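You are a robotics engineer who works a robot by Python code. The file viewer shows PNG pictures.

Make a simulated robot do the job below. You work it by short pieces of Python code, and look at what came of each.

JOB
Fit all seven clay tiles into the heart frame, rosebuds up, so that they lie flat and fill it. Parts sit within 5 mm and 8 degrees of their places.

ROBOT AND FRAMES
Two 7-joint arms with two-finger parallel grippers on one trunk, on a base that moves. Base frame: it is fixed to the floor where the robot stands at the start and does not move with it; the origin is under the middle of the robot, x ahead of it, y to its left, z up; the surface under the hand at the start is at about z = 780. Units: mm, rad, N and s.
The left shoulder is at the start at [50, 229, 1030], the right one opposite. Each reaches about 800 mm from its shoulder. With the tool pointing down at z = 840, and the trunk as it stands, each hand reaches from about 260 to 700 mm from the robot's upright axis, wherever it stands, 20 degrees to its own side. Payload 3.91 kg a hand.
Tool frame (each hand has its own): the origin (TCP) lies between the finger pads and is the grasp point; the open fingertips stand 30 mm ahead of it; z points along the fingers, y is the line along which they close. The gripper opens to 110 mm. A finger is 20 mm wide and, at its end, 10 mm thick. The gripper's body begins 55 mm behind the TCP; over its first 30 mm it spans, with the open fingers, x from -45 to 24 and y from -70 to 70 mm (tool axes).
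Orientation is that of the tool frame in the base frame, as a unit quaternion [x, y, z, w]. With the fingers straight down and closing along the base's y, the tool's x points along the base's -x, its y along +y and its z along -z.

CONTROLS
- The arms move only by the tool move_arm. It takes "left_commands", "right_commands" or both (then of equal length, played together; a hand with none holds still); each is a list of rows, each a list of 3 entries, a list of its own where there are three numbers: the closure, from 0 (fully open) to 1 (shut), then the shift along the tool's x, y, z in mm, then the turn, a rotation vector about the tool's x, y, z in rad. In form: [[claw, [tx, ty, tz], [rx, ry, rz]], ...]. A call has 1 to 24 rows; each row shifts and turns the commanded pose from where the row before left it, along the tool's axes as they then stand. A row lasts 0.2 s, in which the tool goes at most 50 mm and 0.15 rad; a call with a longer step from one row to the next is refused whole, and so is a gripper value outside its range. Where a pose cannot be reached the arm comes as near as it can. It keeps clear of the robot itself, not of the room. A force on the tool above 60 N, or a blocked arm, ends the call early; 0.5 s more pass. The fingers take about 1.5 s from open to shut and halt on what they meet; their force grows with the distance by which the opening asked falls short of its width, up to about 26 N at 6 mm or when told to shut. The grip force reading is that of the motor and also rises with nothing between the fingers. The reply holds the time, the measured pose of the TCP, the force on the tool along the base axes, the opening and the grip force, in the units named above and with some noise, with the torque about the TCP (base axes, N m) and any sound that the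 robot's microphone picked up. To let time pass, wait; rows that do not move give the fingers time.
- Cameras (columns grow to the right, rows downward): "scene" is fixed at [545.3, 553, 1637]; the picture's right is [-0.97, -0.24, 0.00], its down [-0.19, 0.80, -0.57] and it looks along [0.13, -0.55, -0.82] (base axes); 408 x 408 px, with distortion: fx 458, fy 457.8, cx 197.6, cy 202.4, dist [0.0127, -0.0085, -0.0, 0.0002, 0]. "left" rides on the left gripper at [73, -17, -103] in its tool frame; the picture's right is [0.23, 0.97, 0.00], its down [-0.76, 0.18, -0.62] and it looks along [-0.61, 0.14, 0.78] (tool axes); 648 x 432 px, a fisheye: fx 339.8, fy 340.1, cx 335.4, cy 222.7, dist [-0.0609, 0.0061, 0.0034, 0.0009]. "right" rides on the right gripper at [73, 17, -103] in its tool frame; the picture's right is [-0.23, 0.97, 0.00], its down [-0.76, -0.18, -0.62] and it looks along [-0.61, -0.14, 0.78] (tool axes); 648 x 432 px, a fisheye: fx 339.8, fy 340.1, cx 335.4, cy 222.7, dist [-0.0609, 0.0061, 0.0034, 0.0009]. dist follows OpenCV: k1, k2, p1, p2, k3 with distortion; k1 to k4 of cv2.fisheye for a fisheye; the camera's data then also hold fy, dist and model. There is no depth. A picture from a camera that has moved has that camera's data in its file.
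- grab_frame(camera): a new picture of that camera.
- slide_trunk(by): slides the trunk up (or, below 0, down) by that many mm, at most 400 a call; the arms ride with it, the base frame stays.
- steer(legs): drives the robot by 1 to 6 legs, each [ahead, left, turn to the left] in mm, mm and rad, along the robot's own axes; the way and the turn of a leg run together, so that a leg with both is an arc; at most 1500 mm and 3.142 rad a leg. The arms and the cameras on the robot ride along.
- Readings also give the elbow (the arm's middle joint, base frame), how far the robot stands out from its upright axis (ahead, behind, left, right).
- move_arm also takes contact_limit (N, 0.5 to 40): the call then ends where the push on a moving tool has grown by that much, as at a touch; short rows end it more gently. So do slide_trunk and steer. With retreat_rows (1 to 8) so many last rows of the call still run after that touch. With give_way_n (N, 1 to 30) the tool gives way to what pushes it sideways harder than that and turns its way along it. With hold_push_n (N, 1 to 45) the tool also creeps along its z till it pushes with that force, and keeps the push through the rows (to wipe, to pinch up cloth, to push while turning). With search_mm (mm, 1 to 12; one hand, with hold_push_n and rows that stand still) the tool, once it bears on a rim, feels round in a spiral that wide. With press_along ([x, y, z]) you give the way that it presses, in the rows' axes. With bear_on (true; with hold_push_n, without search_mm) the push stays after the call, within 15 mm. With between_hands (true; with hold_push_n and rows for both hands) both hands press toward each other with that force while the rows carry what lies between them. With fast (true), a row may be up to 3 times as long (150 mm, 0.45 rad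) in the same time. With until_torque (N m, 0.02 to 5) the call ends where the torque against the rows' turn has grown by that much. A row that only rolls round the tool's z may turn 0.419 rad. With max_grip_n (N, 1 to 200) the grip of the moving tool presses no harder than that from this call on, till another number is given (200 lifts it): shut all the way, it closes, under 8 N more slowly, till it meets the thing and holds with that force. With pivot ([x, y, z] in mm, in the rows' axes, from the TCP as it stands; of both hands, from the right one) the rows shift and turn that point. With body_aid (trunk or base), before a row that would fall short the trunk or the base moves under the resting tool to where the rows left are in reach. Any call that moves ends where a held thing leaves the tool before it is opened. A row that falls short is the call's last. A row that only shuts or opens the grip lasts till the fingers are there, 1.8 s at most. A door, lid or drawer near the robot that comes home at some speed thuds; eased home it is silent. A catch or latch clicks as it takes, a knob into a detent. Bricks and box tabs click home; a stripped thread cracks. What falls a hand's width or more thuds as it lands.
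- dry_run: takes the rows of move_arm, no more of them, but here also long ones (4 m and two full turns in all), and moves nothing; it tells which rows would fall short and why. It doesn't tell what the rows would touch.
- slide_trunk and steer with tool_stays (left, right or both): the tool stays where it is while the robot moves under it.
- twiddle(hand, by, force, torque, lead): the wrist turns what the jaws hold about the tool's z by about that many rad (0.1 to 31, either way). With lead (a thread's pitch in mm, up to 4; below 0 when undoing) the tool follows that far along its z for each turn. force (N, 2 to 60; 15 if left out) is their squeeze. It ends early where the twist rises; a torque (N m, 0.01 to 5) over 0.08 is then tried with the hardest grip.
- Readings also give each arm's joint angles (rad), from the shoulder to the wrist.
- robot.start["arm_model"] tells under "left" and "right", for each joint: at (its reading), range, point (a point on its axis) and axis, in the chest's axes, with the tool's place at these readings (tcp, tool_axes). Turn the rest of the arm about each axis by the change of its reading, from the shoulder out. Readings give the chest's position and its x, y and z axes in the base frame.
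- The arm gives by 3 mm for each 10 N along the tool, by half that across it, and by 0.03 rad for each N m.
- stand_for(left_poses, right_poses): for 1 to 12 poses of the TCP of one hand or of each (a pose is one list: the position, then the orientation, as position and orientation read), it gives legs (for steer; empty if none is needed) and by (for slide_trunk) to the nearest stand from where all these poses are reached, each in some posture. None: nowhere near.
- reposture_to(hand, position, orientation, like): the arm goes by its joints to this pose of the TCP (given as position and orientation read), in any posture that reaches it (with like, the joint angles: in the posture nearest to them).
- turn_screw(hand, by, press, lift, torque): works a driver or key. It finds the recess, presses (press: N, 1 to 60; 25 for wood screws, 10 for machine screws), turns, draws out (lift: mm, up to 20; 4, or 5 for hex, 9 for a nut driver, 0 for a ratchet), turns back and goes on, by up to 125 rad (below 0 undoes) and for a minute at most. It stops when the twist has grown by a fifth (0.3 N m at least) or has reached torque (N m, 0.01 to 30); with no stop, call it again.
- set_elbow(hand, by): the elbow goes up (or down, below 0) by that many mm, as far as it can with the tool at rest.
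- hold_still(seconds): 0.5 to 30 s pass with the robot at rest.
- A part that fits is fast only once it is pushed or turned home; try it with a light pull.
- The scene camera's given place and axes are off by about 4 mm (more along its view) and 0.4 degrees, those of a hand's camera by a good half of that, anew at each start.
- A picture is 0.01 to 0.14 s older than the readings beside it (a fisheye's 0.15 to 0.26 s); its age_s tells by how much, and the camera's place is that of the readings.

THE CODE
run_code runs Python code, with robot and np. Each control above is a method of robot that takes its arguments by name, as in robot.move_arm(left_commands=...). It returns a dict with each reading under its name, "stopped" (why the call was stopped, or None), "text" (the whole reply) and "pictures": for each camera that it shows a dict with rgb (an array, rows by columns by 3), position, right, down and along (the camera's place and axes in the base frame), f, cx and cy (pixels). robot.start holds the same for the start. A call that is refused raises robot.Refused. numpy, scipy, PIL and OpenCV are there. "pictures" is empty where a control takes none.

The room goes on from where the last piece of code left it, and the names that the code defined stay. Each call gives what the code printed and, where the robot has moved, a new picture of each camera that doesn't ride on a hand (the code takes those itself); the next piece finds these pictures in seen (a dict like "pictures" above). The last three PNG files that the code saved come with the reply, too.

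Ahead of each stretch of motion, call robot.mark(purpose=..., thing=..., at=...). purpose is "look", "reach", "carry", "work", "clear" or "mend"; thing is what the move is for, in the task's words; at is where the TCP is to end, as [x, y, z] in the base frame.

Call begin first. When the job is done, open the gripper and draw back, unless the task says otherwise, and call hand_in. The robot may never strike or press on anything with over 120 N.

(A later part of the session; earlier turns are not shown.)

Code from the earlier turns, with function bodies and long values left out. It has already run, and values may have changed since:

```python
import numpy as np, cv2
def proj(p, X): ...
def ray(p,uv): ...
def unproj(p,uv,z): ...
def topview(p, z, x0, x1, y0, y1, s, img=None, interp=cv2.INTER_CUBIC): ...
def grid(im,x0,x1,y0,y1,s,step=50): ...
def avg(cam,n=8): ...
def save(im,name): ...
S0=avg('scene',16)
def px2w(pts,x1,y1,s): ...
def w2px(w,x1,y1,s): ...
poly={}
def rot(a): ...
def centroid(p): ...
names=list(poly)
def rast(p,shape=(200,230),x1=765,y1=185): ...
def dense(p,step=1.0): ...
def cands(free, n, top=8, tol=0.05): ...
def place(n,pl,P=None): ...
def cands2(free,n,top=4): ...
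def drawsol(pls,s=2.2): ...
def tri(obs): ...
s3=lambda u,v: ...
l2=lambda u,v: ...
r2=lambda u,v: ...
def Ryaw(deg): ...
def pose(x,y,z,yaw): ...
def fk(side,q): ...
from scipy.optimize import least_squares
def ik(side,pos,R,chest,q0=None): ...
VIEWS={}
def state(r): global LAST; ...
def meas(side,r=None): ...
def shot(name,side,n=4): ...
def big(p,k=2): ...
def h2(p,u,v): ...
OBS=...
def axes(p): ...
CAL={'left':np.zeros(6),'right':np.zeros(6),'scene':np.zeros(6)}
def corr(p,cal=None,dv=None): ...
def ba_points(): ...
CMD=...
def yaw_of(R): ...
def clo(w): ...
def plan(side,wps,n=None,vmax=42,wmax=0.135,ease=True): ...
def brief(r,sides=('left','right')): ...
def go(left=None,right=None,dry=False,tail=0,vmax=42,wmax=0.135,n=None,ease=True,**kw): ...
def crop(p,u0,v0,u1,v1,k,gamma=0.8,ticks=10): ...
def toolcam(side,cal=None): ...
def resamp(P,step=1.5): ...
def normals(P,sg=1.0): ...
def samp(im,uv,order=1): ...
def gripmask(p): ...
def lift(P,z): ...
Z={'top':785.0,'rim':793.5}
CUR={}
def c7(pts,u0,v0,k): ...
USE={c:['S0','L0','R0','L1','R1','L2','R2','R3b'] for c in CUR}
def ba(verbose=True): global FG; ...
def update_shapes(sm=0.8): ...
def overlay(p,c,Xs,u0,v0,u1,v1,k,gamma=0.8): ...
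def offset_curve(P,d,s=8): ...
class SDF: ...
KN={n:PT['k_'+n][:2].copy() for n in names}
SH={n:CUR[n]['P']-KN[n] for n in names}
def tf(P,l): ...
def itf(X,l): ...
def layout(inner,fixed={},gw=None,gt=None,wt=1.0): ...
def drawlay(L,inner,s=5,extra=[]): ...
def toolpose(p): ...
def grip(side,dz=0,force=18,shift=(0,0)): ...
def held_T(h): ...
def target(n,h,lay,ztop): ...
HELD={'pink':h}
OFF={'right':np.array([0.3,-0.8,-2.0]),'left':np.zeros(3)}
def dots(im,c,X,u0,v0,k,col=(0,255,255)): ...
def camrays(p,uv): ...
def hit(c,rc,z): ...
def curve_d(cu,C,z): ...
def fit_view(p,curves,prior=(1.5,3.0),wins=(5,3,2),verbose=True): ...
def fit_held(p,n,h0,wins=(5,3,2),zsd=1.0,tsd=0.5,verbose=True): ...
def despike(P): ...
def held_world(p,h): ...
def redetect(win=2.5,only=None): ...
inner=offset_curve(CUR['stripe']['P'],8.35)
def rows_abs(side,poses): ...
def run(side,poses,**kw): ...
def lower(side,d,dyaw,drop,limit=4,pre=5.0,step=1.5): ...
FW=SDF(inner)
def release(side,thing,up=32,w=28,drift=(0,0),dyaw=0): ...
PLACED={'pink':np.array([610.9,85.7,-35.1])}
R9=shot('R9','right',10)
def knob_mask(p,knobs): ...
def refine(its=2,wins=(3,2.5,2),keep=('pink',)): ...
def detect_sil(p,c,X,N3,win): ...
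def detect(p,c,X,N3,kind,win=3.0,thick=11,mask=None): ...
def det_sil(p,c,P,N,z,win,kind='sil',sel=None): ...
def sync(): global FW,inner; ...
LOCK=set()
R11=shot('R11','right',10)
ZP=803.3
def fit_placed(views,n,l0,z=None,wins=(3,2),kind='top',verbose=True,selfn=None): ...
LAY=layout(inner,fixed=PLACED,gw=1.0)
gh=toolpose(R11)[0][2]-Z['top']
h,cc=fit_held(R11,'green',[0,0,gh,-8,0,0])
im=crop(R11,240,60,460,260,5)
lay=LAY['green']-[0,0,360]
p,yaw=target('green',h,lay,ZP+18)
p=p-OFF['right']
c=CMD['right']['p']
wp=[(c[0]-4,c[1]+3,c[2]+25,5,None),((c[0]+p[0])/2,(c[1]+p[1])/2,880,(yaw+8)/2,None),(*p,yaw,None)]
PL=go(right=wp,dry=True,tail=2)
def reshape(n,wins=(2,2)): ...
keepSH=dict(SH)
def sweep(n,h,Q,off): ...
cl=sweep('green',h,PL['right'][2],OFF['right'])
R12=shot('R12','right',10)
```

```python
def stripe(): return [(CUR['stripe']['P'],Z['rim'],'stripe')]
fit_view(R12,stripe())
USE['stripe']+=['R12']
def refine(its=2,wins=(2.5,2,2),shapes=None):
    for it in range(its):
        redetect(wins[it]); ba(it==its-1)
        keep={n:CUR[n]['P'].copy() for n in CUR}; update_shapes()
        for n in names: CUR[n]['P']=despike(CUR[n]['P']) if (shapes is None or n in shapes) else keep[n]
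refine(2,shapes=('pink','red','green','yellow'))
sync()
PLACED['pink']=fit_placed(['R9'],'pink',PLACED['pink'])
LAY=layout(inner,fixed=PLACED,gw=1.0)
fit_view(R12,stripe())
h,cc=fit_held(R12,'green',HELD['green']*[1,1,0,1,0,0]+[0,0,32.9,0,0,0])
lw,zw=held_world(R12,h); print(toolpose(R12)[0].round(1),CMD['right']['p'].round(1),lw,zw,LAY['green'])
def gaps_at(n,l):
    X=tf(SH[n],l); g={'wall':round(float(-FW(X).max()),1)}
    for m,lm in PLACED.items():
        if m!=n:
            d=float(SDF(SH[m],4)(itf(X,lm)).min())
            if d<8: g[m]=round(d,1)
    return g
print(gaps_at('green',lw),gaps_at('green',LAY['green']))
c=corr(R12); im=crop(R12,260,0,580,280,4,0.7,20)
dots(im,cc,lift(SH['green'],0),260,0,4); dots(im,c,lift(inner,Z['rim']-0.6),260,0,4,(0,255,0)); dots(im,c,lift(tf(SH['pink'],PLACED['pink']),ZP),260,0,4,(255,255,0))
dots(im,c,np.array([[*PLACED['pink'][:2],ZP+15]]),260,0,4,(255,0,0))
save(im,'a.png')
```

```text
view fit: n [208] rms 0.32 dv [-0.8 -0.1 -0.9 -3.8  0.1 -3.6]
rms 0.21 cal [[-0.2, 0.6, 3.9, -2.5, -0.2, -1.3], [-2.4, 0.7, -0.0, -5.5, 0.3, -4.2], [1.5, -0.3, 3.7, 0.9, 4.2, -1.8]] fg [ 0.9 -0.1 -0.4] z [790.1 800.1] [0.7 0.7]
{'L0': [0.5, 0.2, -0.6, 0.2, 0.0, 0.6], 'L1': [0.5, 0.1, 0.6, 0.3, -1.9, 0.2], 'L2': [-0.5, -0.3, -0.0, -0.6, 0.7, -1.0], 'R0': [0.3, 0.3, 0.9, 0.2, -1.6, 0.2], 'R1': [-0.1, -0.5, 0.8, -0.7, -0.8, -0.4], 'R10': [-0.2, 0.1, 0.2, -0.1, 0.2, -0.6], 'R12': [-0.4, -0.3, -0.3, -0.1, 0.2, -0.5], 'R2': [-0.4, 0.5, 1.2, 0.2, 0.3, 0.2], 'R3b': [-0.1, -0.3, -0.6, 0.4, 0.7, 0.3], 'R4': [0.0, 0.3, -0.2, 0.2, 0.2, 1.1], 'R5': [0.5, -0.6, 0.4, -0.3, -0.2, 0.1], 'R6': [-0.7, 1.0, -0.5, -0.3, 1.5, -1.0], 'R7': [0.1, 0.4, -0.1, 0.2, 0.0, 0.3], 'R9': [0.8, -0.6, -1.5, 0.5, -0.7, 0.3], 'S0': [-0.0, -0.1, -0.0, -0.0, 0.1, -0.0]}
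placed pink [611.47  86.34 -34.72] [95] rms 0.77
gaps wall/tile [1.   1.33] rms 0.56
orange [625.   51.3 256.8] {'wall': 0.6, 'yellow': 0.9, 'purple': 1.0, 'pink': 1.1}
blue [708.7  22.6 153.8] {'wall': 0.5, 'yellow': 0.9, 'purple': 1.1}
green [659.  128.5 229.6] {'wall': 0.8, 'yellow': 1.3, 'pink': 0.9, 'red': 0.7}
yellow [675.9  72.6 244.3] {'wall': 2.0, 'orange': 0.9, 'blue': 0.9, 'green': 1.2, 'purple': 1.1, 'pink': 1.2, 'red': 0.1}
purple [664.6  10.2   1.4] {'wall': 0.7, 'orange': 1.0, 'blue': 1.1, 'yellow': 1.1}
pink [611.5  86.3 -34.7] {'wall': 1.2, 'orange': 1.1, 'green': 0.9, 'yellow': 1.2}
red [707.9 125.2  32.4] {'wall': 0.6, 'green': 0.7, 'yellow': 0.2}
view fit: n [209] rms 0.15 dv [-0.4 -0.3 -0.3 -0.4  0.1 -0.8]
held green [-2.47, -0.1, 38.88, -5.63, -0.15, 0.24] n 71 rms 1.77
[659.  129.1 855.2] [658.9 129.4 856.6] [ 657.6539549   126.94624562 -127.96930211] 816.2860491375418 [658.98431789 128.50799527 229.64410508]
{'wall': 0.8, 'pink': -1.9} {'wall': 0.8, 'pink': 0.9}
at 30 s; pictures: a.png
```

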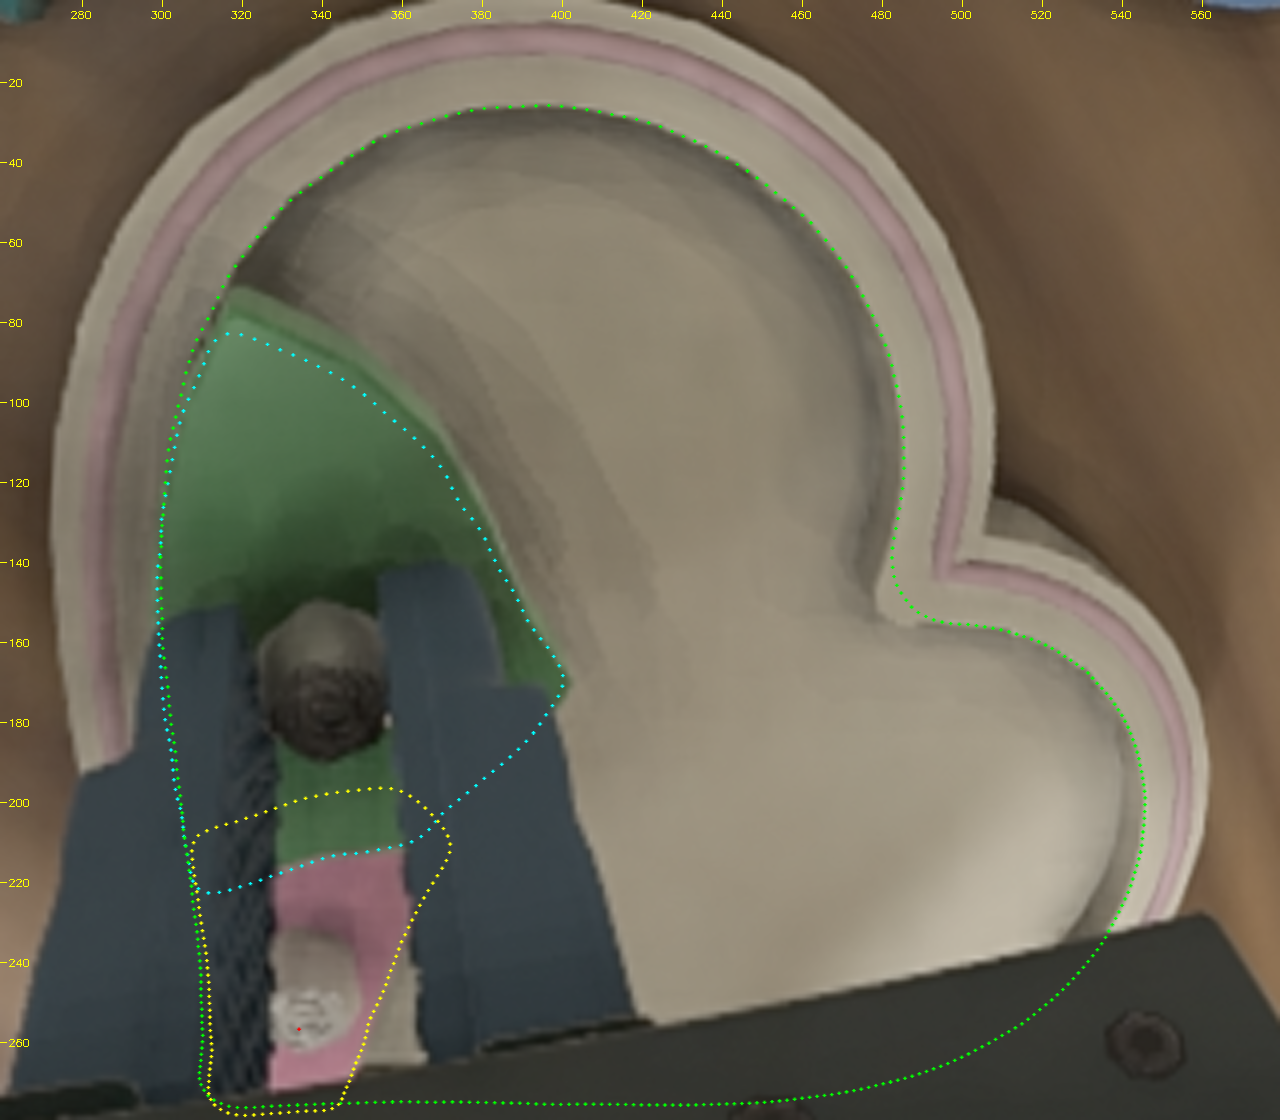

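```python
def fit_held(p,n,h0,wins=(3,2),zsd=0.3,tsd=0.3,verbose=True,kind='sil'):
    tc=toolcam(p['cam']); h=np.array(h0,float); P=SH[n]; N=normals(P)
    def cam(h):
        R,t=held_T(h); q=dict(tc); q['position']=R.T@(tc['position']-t)
        for k in ('right','down','along'): q[k]=R.T@tc[k]
        return q
    for win in wins:
        idx,rc,mpp,dz=det_sil(p,cam(h),P,N,0,win,kind)
        def f(h): return np.r_[((hit(cam(h),rc,dz)-P[idx])*N[idx]).sum(1)/(0.6*mpp),np.tile(np.r_[(h[2]-h0[2])/zsd,h[4:]/tsd],4)]
        s=least_squares(f,h,loss='soft_l1'); h=s.x
    if verbose: print('held',n,np.round(h,2).tolist(),'n',len(idx),'rms',np.sqrt(np.mean(s.fun**2)).round(2))
    return h,cam(h)
ZP=Z['top']+12.7
fit_view(R11,[(CUR['yellow']['P'],Z['top'],'top'),(CUR['green']['P'],Z['top'],'sil')]); gh=toolpose(R11)[0][2]-Z['top']; print(gh)
h,cc=fit_held(R11,'green',[0.4,0.4,gh,-8,0,0]); fit_held(R11,'green',h,kind='top'); fit_held(R12,'green',h,(2,1.5),kind='top'); fit_held(R12,'green',h,(2,1.5),kind='away')
HELD['green']=h
lw,zw=held_world(R12,h); print(lw,zw,ZP,LAY['green'],gaps_at('green',lw))
im=crop(R12,280,50,440,230,6,0.7,20); dots(im,cc,lift(SH['green'],0),280,50,6); save(im,'a.png')
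```

```text
view fit: n [127, 71] rms 0.64 dv [ 1.1 -1.2 -1.3  0.1 -2.4 -4.8]
33.380990479111006
held green [0.76, 0.45, 33.47, -8.12, 0.02, 0.07] n 71 rms 0.57
held green [0.99, 1.04, 33.5, -6.38, -0.01, 0.07] n 67 rms 0.6
held green [1.03, 0.36, 33.71, -8.36, -0.03, 0.17] n 65 rms 0.99
held green [1.69, 1.42, 33.47, -7.85, -0.01, -0.01] n 19 rms 0.69
[ 659.82633993  129.40001292 -130.45505281] 821.6909299825003 802.8341121699005 [658.98431789 128.50799527 229.64410508] {'wall': 0.5, 'pink': 2.1}
at 30 s; pictures: a.png
```

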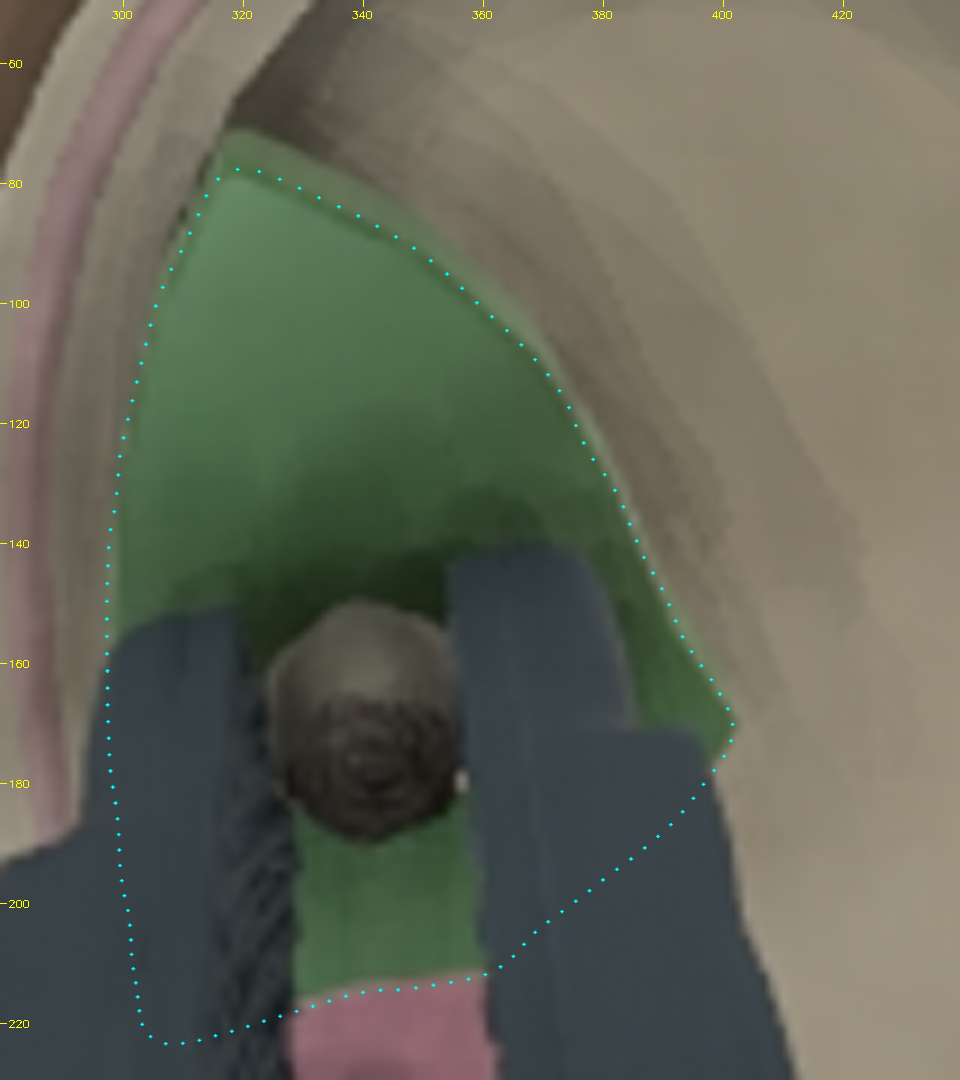

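```python
def lower(side,d,dyaw,drop,limit=4,pre=5.0,step=2.0):
    c=CMD[side]; x,y,z=c['p']; w=c['yaw']
    poses=[(x+d[0]*.6,y+d[1]*.6,z-pre*.35,w+dyaw*.6),(x+d[0],y+d[1],z-pre,w+dyaw)]
    k=int(np.ceil((drop-pre)/step))
    poses+=[(x+d[0],y+d[1],z-pre-(drop-pre)*(i+1)/k,w+dyaw) for i in range(k)]
    poses+=[poses[-1]]*2
    return run(side,poses,contact_limit=limit)
def check(name,side,n,extra=[],box=(240,20,520,260),k=4):
    p=shot(name,side,10); fit_view(p,stripe()+extra); h=HELD[n]
    _,cc=fit_held(p,n,h,(2,1.5),kind='top'); 
    R,t=held_T(h); tc=toolcam(side); cc=dict(tc); cc['position']=R.T@(tc['position']-t)
    for kk in ('right','down','along'): cc[kk]=R.T@tc[kk]
    lw,zw=held_world(p,h); print('tool',toolpose(p)[0].round(1),'cmd',CMD[side]['p'].round(1),'tile',lw.round(2),'above seat',round(zw-ZP,1),'aim',LAY[n].round(1),gaps_at(n,lw))
    c=corr(p); im=crop(p,*box,k,0.7,20); dots(im,cc,lift(SH[n],0),*box[:2],k); dots(im,c,lift(inner,Z['rim']-0.6),*box[:2],k,(0,255,0))
    for m,l in PLACED.items(): dots(im,c,lift(tf(SH[m],l),ZP),*box[:2],k,(255,255,0))
    save(im,'a.png'); return lw,zw
robot.mark(purpose='carry',thing='green clay tile',at=[659.5,128.4,837])
r=lower('right',(0.5,-0.8),0,17.7)
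lw,zw=check('R13','right','green')
```

```text
t 32.6 stopped: None
right [658.6 128.6 838.7] yaw -122.1 err [-0.8  0.  -0.2] [-0.15 -0.21  0.34] w 14.2 g 17.3 F [-0.5, -0.5, -1.4] T [0.0, -0.01, -0.02] elbow [572.8, -156.0, 1077.4] q [1.32, -0.09, -1.67, 1.23, -1.78, 1.42, 0.34]
  >> left_mean force [-0.24, 0.27, 0.41]
  >> right_mean force [0.22, -0.15, -0.26]
  >> right joints allow a turn about the tool's z of [3.142, -3.316]
view fit: n [197] rms 0.25 dv [-0.5  0.8 -0.8 -1.8 -0.3  0.4]
held green [0.34, 1.16, 33.45, -5.42, 0.01, 0.08] n 66 rms 1.18
tool [658.7 127.7 837.4] cmd [659.4 128.6 838.9] tile [ 659.63  128.02 -130.28] above seat 1.1 aim [659.  128.5 229.6] {'wall': 1.6, 'pink': 0.7}
at 33 s; pictures: scene, a.png
```

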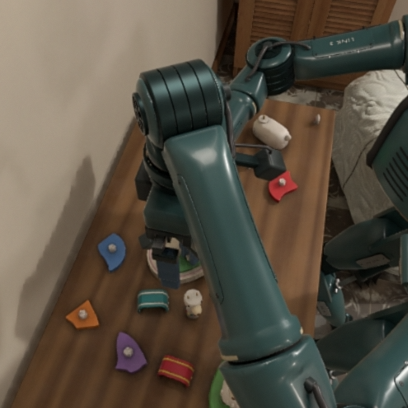

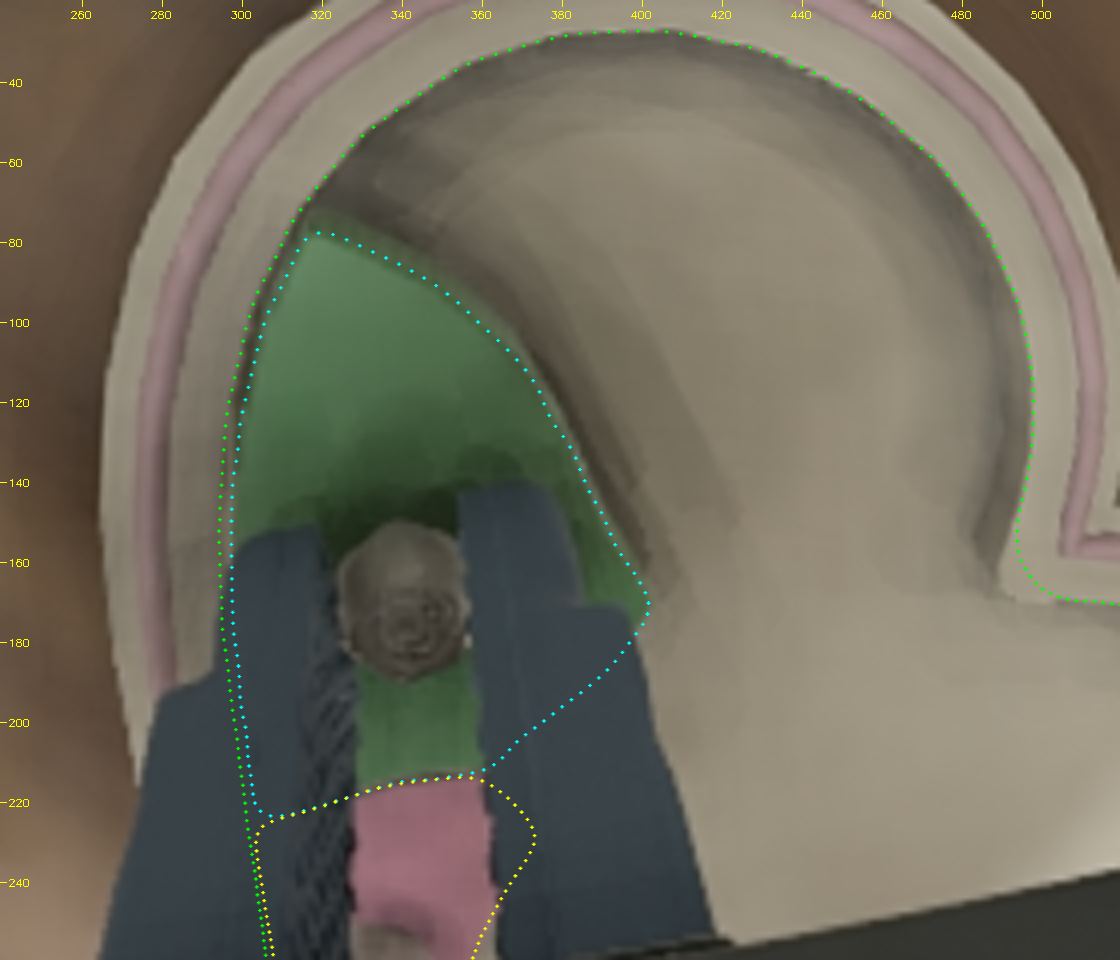

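```python
def seat(side,thing,d,dz,dyaw=0):
    c=CMD[side]; x,y,z=c['p']; w=c['yaw']
    robot.mark(purpose='work',thing=thing,at=[round(x+d[0],1),round(y+d[1],1),round(z-dz,1)])
    r=run(side,[(x+d[0],y+d[1],z-dz*.25,w+dyaw),(x+d[0],y+d[1],z-dz,w+dyaw)]+[(x+d[0],y+d[1],z-dz,w+dyaw)]*3)
    return np.array(r[side+'_mean force'])
F=seat('right','green clay tile',(-1.0,0.5),2.2)
lw,zw=check('R14','right','green')
assert F[2]>0.8 and abs(zw-ZP)<1.2
PLACED['green']=lw
release('right','green clay tile',up=40)
R15=shot('R15','right',10); fit_view(R15,stripe()); knob_mask(R15,[(*l[:2],ZP) for l in PLACED.values()])
for n in PLACED: fit_placed(['R15'],n,PLACED[n])
def show(p,box,k,name='b.png'):
    c=corr(p); im=crop(p,*box,k,0.7,20); dots(im,c,lift(inner,Z['rim']-0.6),*box[:2],k,(0,255,0))
    for m,l in PLACED.items(): dots(im,c,lift(tf(SH[m],l),ZP),*box[:2],k,(255,255,0))
    save(im,name)
show(R15,(250,30,490,260),5)
```

```text
t 33.7 stopped: None
right [656.6 128.5 836.5] yaw -122.1 err [-1.8 -0.6 -0.2] [-0.05 -0.16  0.34] w 14.2 g 17.4 F [0.4, 0.1, 2.7] T [0.02, 0.02, -0.02] elbow [572.2, -157.1, 1078.1] q [1.32, -0.09, -1.67, 1.22, -1.79, 1.41, 0.34]
  >> left_mean force [-0.15, 0.18, 0.05]
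  >> right_mean force [-0.24, -0.37, 2.18]
  >> right joints allow a turn about the tool's z of [3.142, -3.316]
view fit: n [195] rms 0.31 dv [ 0.4  1.5 -1.2 -2.2 -2.5 -0.1]
held green [0.57, 1.16, 33.2, -4.59, 0.04, -0.12] n 67 rms 1.01
tool [657.6 128.4 835.8] cmd [658.4 129.1 836.7] tile [ 658.47  128.72 -130.29] above seat -0.5 aim [659.  128.5 229.6] {'wall': 0.3, 'pink': 0.8}
t 35.3 stopped: None
right [658.4 129.1 877.9] yaw -122.1 err [0.  0.  1.2] [-0.05 -0.16  0.34] w 47.5 g 0.1 F [0.2, -0.2, -0.3] T [0.0, -0.02, 0.03] elbow [577.0, -158.5, 1099.0] q [1.38, -0.08, -1.63, 1.28, -1.74, 1.48, 0.36]
  >> right joints allow a turn about the tool's z of [2.618, -3.316]
view fit: n [264] rms 0.28 dv [-1.  -0.3 -4.2 -0.7  2.7 -1.5]
placed pink [611.37  86.45 -36.94] [111] rms 1.58
placed green [ 657.95  128.68 -129.33] [124] rms 1.36
at 35 s; pictures: scene, a.png, b.png
```

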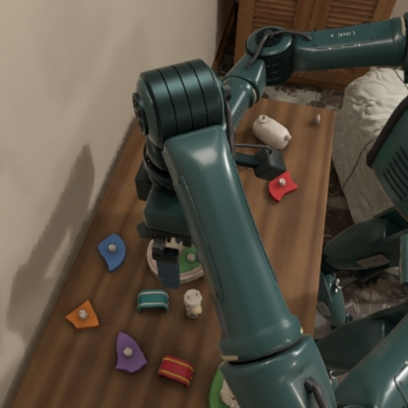

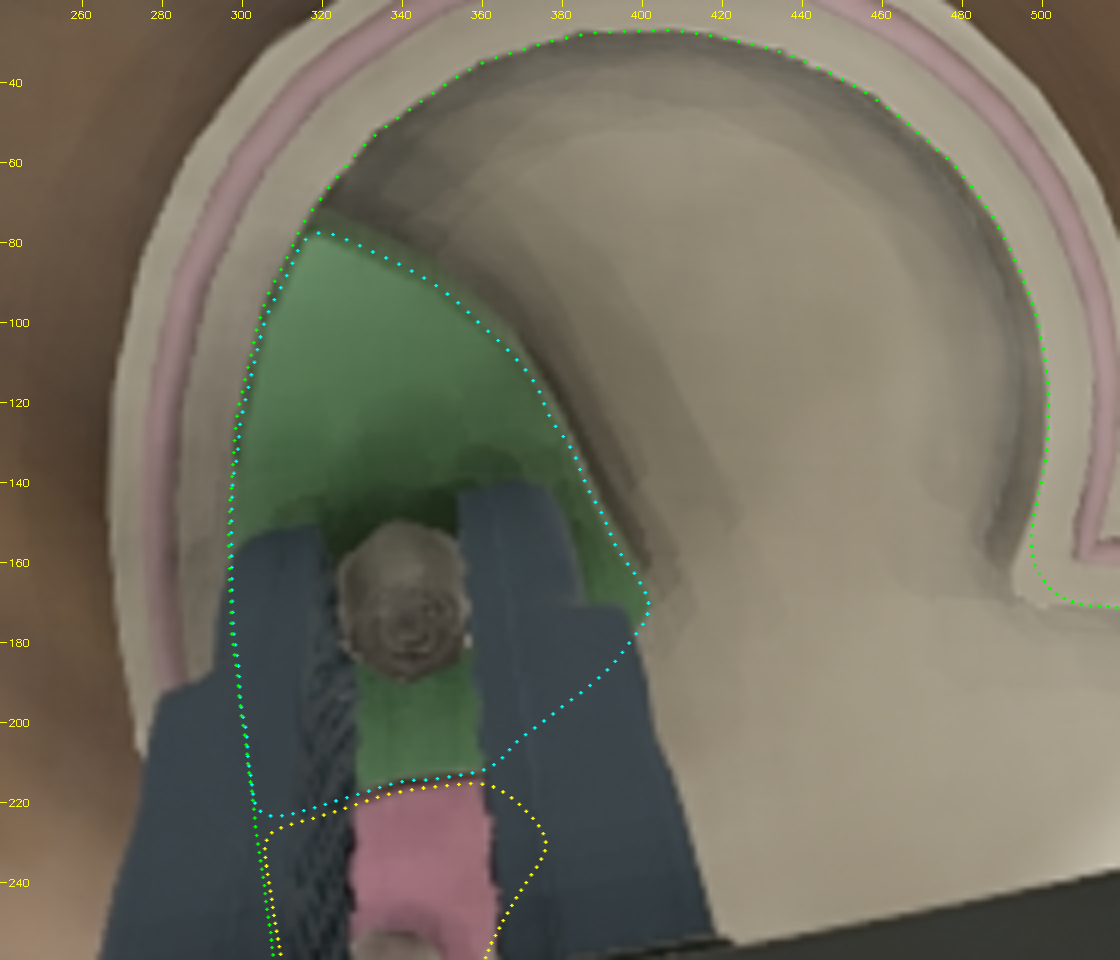

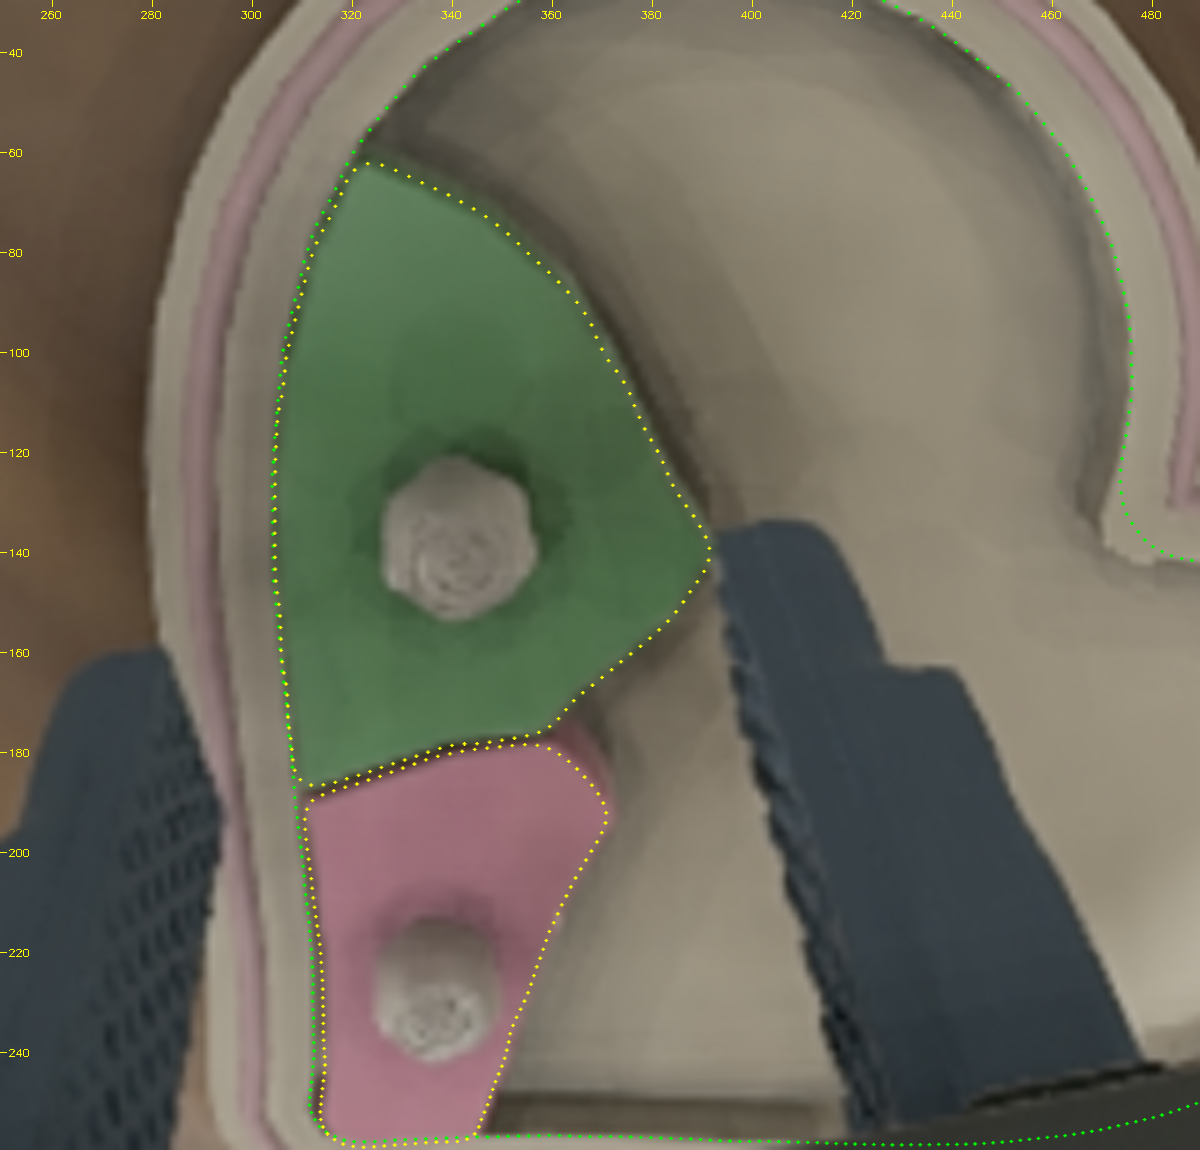

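```python
OFF['right']=np.array([-1.0,-1.2,-1.8])
p=np.r_[KN['red'],868]-OFF['right']
go(right=[(*p,-52,64)],dry=True)
robot.mark(purpose='reach',thing='red clay tile',at=p.round(1).tolist())
go(right=[(*p,-52,64)],tail=2)
R16=shot('R16','right',10); save(big(R16),'b.png')
fit_view(R16,[(CUR['red']['P'],Z['top'],'sil')]+stripe())
c=corr(R16); im=crop(R16,250,40,450,210,5,0.7,20); dots(im,c,lift(CUR['red']['P'],Z['top']),250,40,5); save(im,'a.png')
```

```text
12 rows: every row is in reach
t 38.2 stopped: None
right [ 504.1 -114.5  870.5] yaw -51.8 err [-0.6 -0.1  0.7] [-0.05 -0.36  0.15] w 63.9 g 0.1 F [0.7, -0.3, -0.2] T [0.0, -0.01, 0.01] elbow [507.9, -405.9, 1126.3] q [1.46, 0.78, -1.88, 2.39, -1.92, 1.38, -0.58]
  >> left_mean force [0.02, 0.09, 0.2]
  >> right_mean force [-0.29, -0.49, -0.1]
  >> right joints allow a turn about the tool's z of [3.665, -2.443]
view fit: n [153, 120] rms 0.58 dv [-0.6  0.5 -1.1  0.4 -0.6 -0.3]
at 38 s; pictures: scene, b.png, a.png
```

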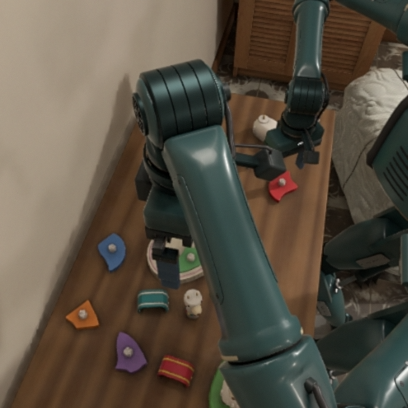

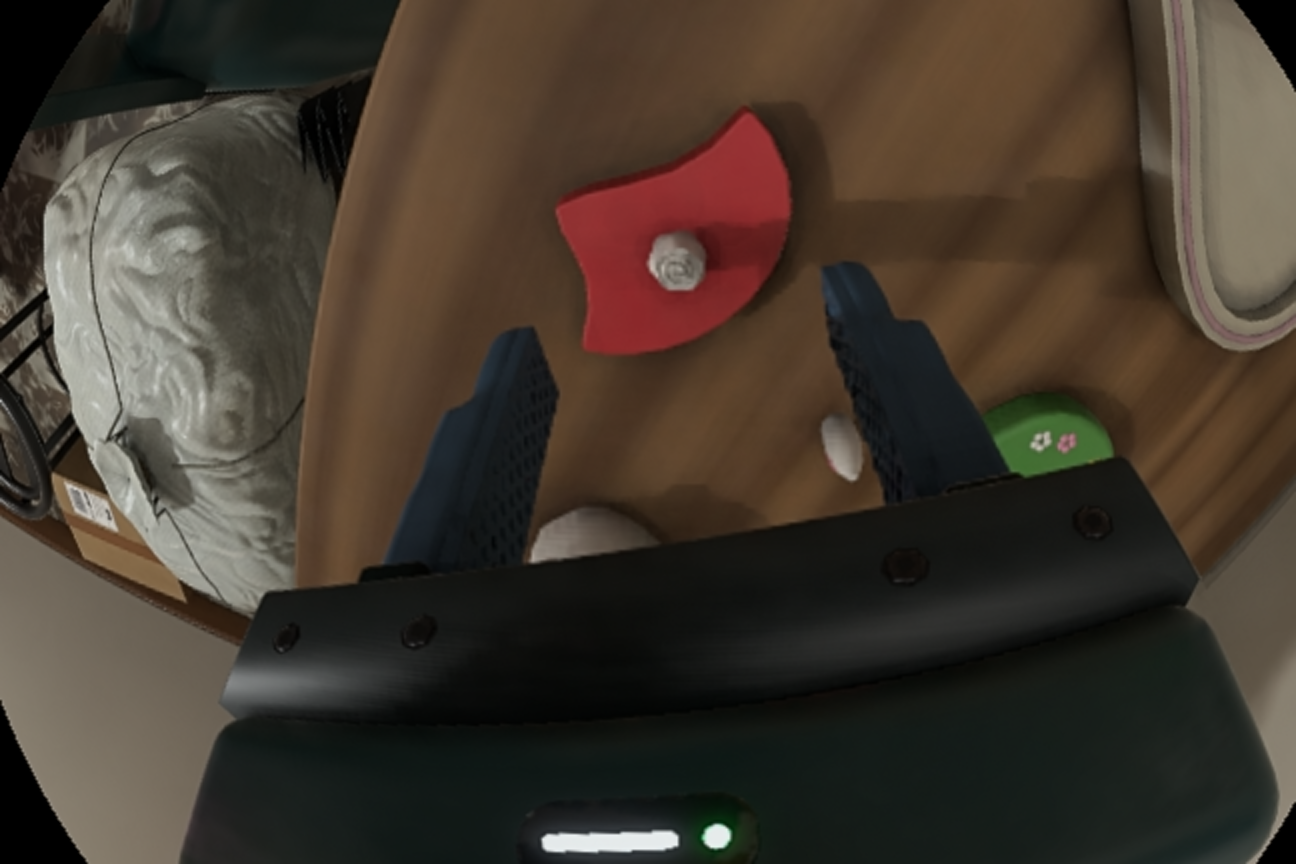

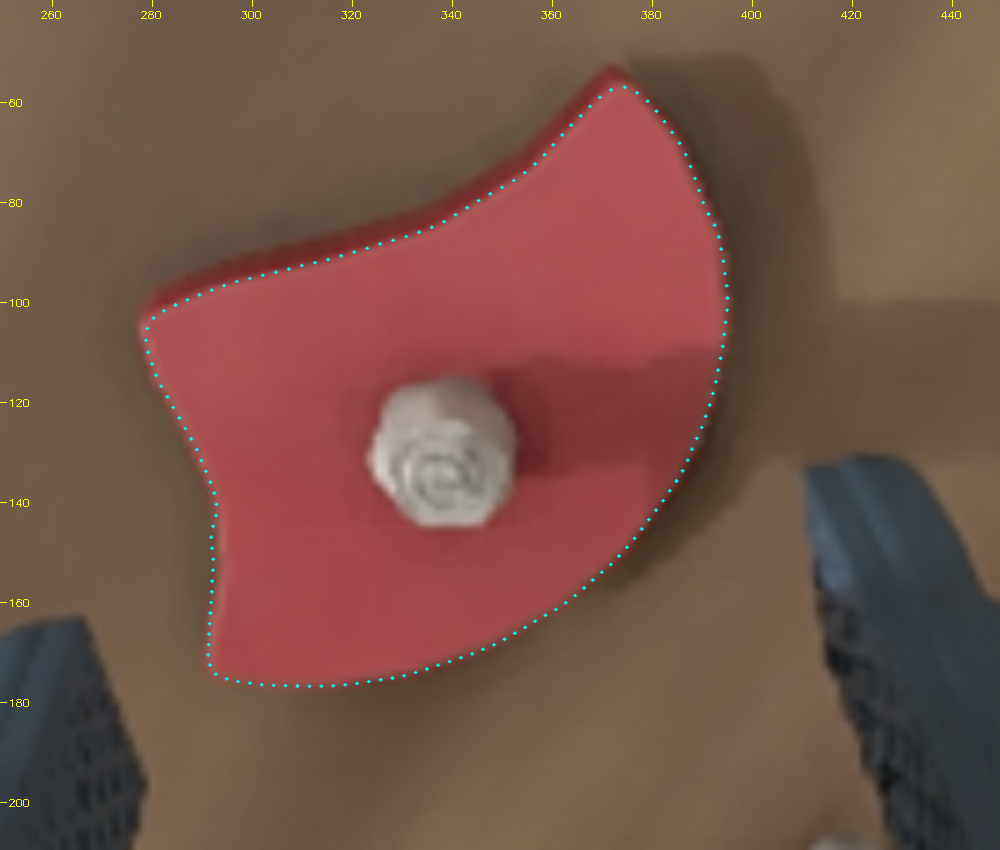

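```python
def refine(its=1,wins=(2,2,2),shapes=None):
    global ZP
    old=CUR['stripe']['P'].copy()
    for it in range(its):
        redetect(wins[it]); ba(False)
        keep={n:CUR[n]['P'].copy() for n in CUR}; update_shapes()
        for n in names: CUR[n]['P']=despike(CUR[n]['P']) if (shapes is None or n in shapes) else keep[n]
    F=SDF(CUR['stripe']['P']); c0=old.mean(0)
    s=least_squares(lambda l:F(tf(old-c0,l)+c0),np.zeros(3),loss='soft_l1',f_scale=0.2,diff_step=None,x_scale=1); l=s.x
    for D in (PLACED,LAY):
        for n in D: D[n]=np.r_[tf((D[n][:2]-c0)[None],l)[0]+c0,D[n][2]+l[2]]
    ZP=Z['top']+12.7
    keepSH=dict(SH); sync()
    for n in list(PLACED)+list(LOCK): SH[n]=keepSH[n]
    print('frame shift',l.round(2),'Z',{k:round(v,1) for k,v in Z.items()},'cal',{k:v.round(1).tolist() for k,v in CAL.items()})
USE['red']+=['R16']; USE['stripe']+=['R16']; OBS['k_red']['R16']=np.array([338.2,129.8])
OBS['f_white']['R16']=np.array([520.3,220]); OBS['f_pink']['R16']=np.array([533.3,221])
refine(2,shapes=('red',))
def pick(side,n,view,yaw,gz=32.8):
    pt,Rt=toolpose(view); off=pt-CMD[side]['p']; print('offset',off.round(1),KN[n].round(1))
    tgt=np.r_[KN[n],Z['top']+gz]-off
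    robot.mark(purpose='reach',thing=n+' clay tile',at=tgt.round(1).tolist())
    go(**{side:[(*tgt,yaw,32)]},vmax=13,tail=1); r=grip(side); LOCK.add(n); return r
pick('right','red',R16,-52)
R17=shot('R17','right',10); fit_view(R17,[(CUR['red']['P'],Z['top'],'sil')]+stripe())
gh=toolpose(R17)[0][2]-Z['top']; print(gh)
h,cc=fit_held(R17,'red',[0,0,gh,52,0,0],(4,3,2)); HELD['red']=h
im=crop(R17,240,50,460,250,5); dots(im,cc,lift(SH['red'],0),240,50,5); save(im,'a.png')
LAY['green']=PLACED['green'].copy()
LAY=layout(inner,fixed=PLACED,gw=0.8); save(drawlay(LAY,inner),'b.png')
```

```text
frame shift [ 0.02 -0.02  0.01] Z {'top': np.float64(790.2), 'rim': np.float64(800.2)} cal {'left': [-0.3, 0.6, 3.9, -2.4, -0.2, -1.5], 'right': [-2.4, 0.7, -0.1, -5.4, 0.4, -4.3], 'scene': [1.4, -0.3, 3.6, 1.0, 4.2, -2.0]}
offset [-1.3 -0.4  0.1] [ 503.2 -115.4]
t 39.9 stopped: None
right [ 503.  -115.5  821.8] yaw -51.8 err [-1.5 -0.4 -1.1] [-0.41 -0.06  0.15] w 31.9 g 0.1 F [0.0, 0.1, 0.2] T [0.01, 0.02, 0.0] elbow [511.8, -401.0, 1102.8] q [1.37, 0.75, -1.96, 2.3, -2.05, 1.3, -0.58]
  >> right joints allow a turn about the tool's z of [4.189, -2.618]
t 41.5 stopped: None
right [ 503.  -115.5  821.9] yaw -51.8 err [-1.5 -0.4 -1. ] [-0.36 -0.21  0.15] w 14.2 g 14.9 F [1.0, 0.6, 0.0] T [0.05, -0.02, -0.02] elbow [511.8, -401.0, 1102.8] q [1.37, 0.75, -1.96, 2.3, -2.05, 1.3, -0.58]
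  >> left_mean force [-0.04, 0.0, 0.15]
  >> right_mean force [0.1, 0.0, 0.04]
  >> right joints allow a turn about the tool's z of [4.189, -2.618]
view fit: n [95, 42] rms 0.48 dv [-1.8 -1.5  0.   1.  -4.6  0.6]
31.12503005352471
held red [1.49, 0.03, 31.09, 51.95, 0.0, 0.07] n 95 rms 0.53
gaps wall/tile [1.   1.56] rms 0.6
orange [625.1  51.  256.7] {'wall': 0.5, 'yellow': 1.2, 'purple': 1.2, 'pink': 1.3}
blue [709.   22.4 153.6] {'wall': 0.2, 'yellow': 1.1, 'purple': 1.3}
green [ 658.5  128.7 -130.3] {'wall': 0.3, 'yellow': 1.5, 'pink': 0.8, 'red': 1.0}
yellow [676.   72.5 244.4] {'wall': 1.9, 'orange': 1.2, 'blue': 1.1, 'green': 1.5, 'purple': 1.3, 'pink': 1.4, 'red': 1.0}
purple [664.7   9.9   1.3] {'wall': 0.6, 'orange': 1.2, 'blue': 1.3, 'yellow': 1.3}
pink [611.5  86.3 -34.7] {'wall': 1.2, 'orange': 1.3, 'green': 0.8, 'yellow': 1.4}
red [707.3 125.4  32.8] {'wall': 0.5, 'green': 1.0, 'yellow': 1.0}
at 42 s; pictures: scene, a.png, b.png
```

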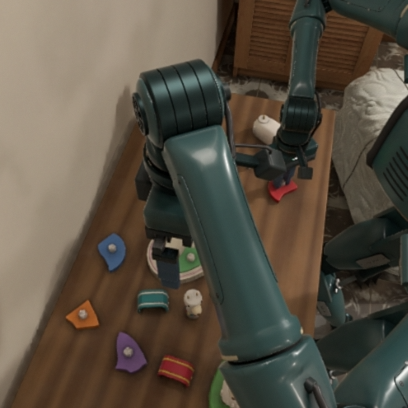

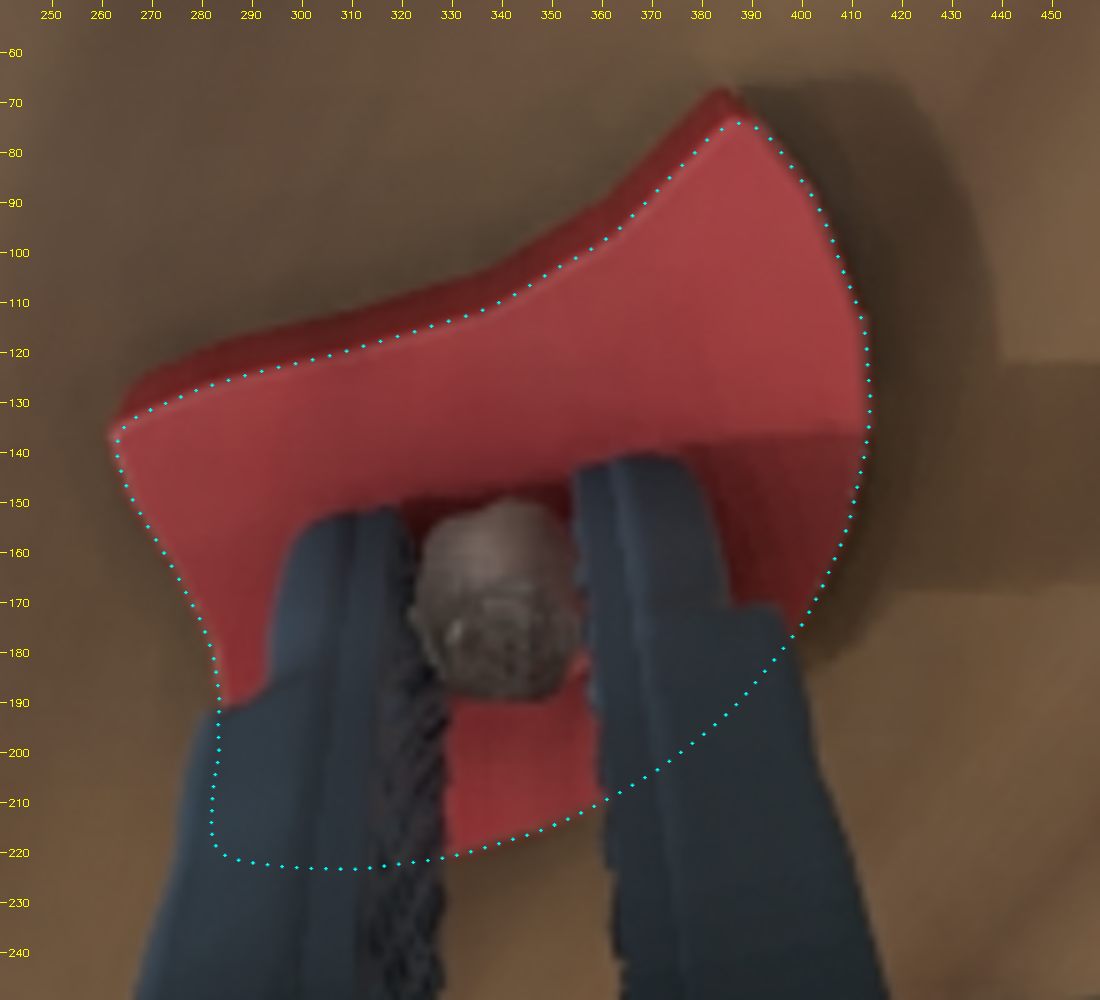

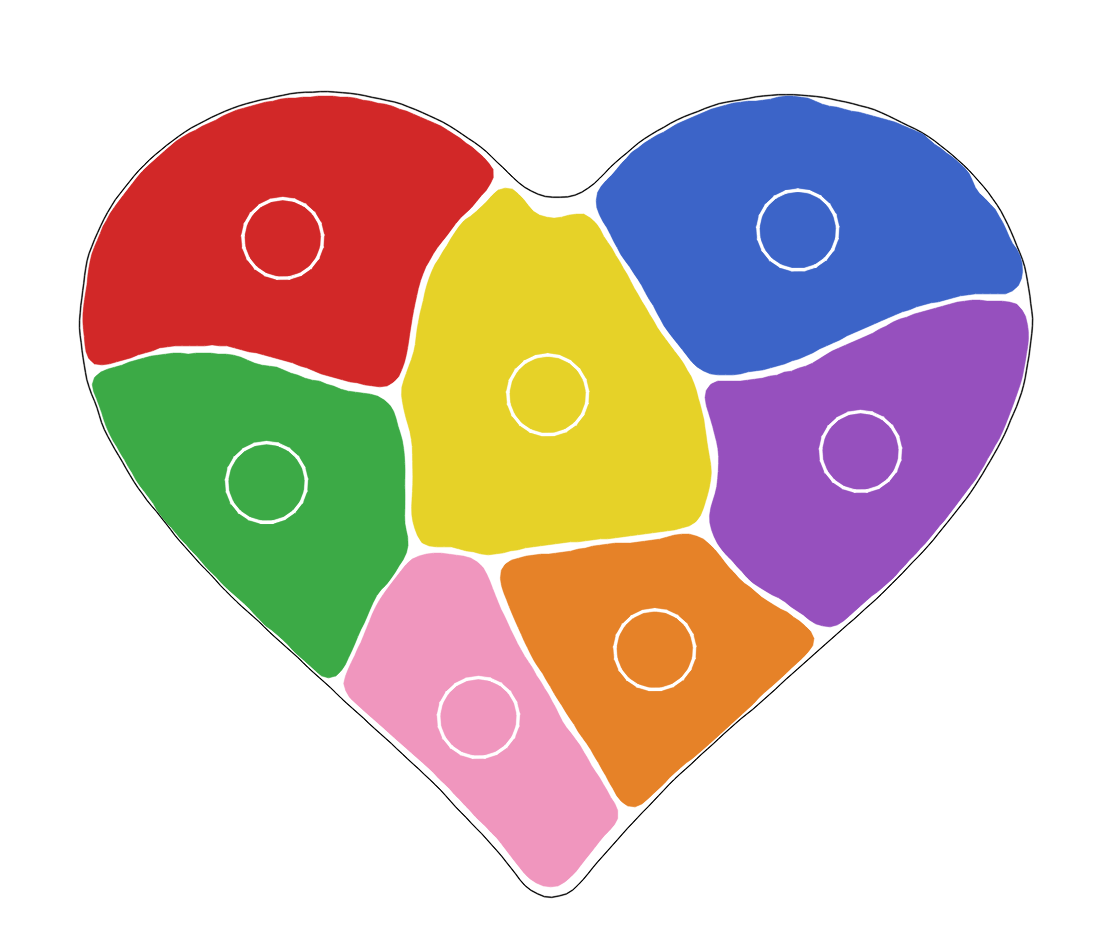

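```python
from scipy.optimize import minimize
def entry(n,l,rad=2.0):
    Fs={m:SDF(SH[m],4) for m in PLACED if m!=n}
    def allg(q):
        X=tf(SH[n],q); return np.concatenate([-FW(X)]+[Fs[m](itf(X,PLACED[m])) for m in Fs])
    f=lambda d:0.15*np.log(np.exp(-allg(l+d)/0.15).sum())+0.5*(d[0]**2+d[1]**2+(d[2]*.6)**2)/rad**2
    s=minimize(f,np.zeros(3),method='Nelder-Mead',options=dict(initial_simplex=np.r_[np.zeros((1,3)),np.eye(3)*.7]))
    print('entry',n,s.x.round(2),gaps_at(n,l+s.x)); return l+s.x
def carry(side,n,lay,hover=18,zmid=885,fr=0.6,via=None,dry=False):
    h=HELD[n]; p,yaw=target(n,h,lay,ZP+hover); p=p-OFF[side]; c=CMD[side]['p']; y0=CMD[side]['yaw']
    u=(p-c)[:2]/np.linalg.norm((p-c)[:2])
    wp=[(c[0]+4*u[0],c[1]+4*u[1],c[2]+25,y0+(yaw-y0)*.02,None)]
    wp+=via if via else [(*(c+(p-c)*fr)[:2],zmid,y0+(yaw-y0)*fr,None)]
    wp+=[(*(p[:2]-10*u),p[2]+13,yaw-(yaw-y0)*.03,None),(*p,yaw,None)]
    PL=go(**{side:wp},dry=True,tail=2); cl=sweep(n,h,PL[side][2],OFF[side]); print('to',p.round(1),round(yaw,1),'clearance',round(cl,1))
    if dry: return PL
    assert cl>5
    robot.mark(purpose='carry',thing=n+' clay tile',at=p.round(1).tolist())
    return go(**{side:wp},tail=2)
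ENT=entry('red',LAY['red'])
carry('right','red',ENT)
lw,zw=check('R18','right','red',box=(220,0,520,270))
```

```text
entry red [-0.39 -0.83 -1.06] {'wall': 1.2, 'green': 1.1}
13 rows: every row is in reach
to [709.3 125.3 853.8] -20.3 clearance 10.0
t 44.2 stopped: None
right [706.  126.6 853.3] yaw -20.4 err [-3.3  1.3 -0.5] [-0.04 -0.23 -0.14] w 14.2 g 14.5 F [-0.4, -0.3, -0.5] T [-0.02, -0.01, 0.0] elbow [574.4, -136.3, 1102.5] q [1.4, -0.15, -1.73, 1.0, -1.64, 1.37, -1.61]
  >> left_mean force [0.14, 0.06, -0.18]
  >> right_mean force [-0.15, 0.13, -0.9]
  >> right joints allow a turn about the tool's z of [4.538, -1.396]
view fit: n [255] rms 0.26 dv [-0.4 -0.2 -0.7  1.7  1.7  1.7]
held red [1.32, 0.07, 31.51, 51.93, -0.02, 0.06] n 95 rms 0.85
tool [707.  126.  852.2] cmd [709.3 125.3 853.8] tile [705.7  126.67  31.74] above seat 18.3 aim [707.3 125.4  32.8] {'wall': -0.9, 'green': -0.4}
at 44 s; pictures: scene, a.png
```

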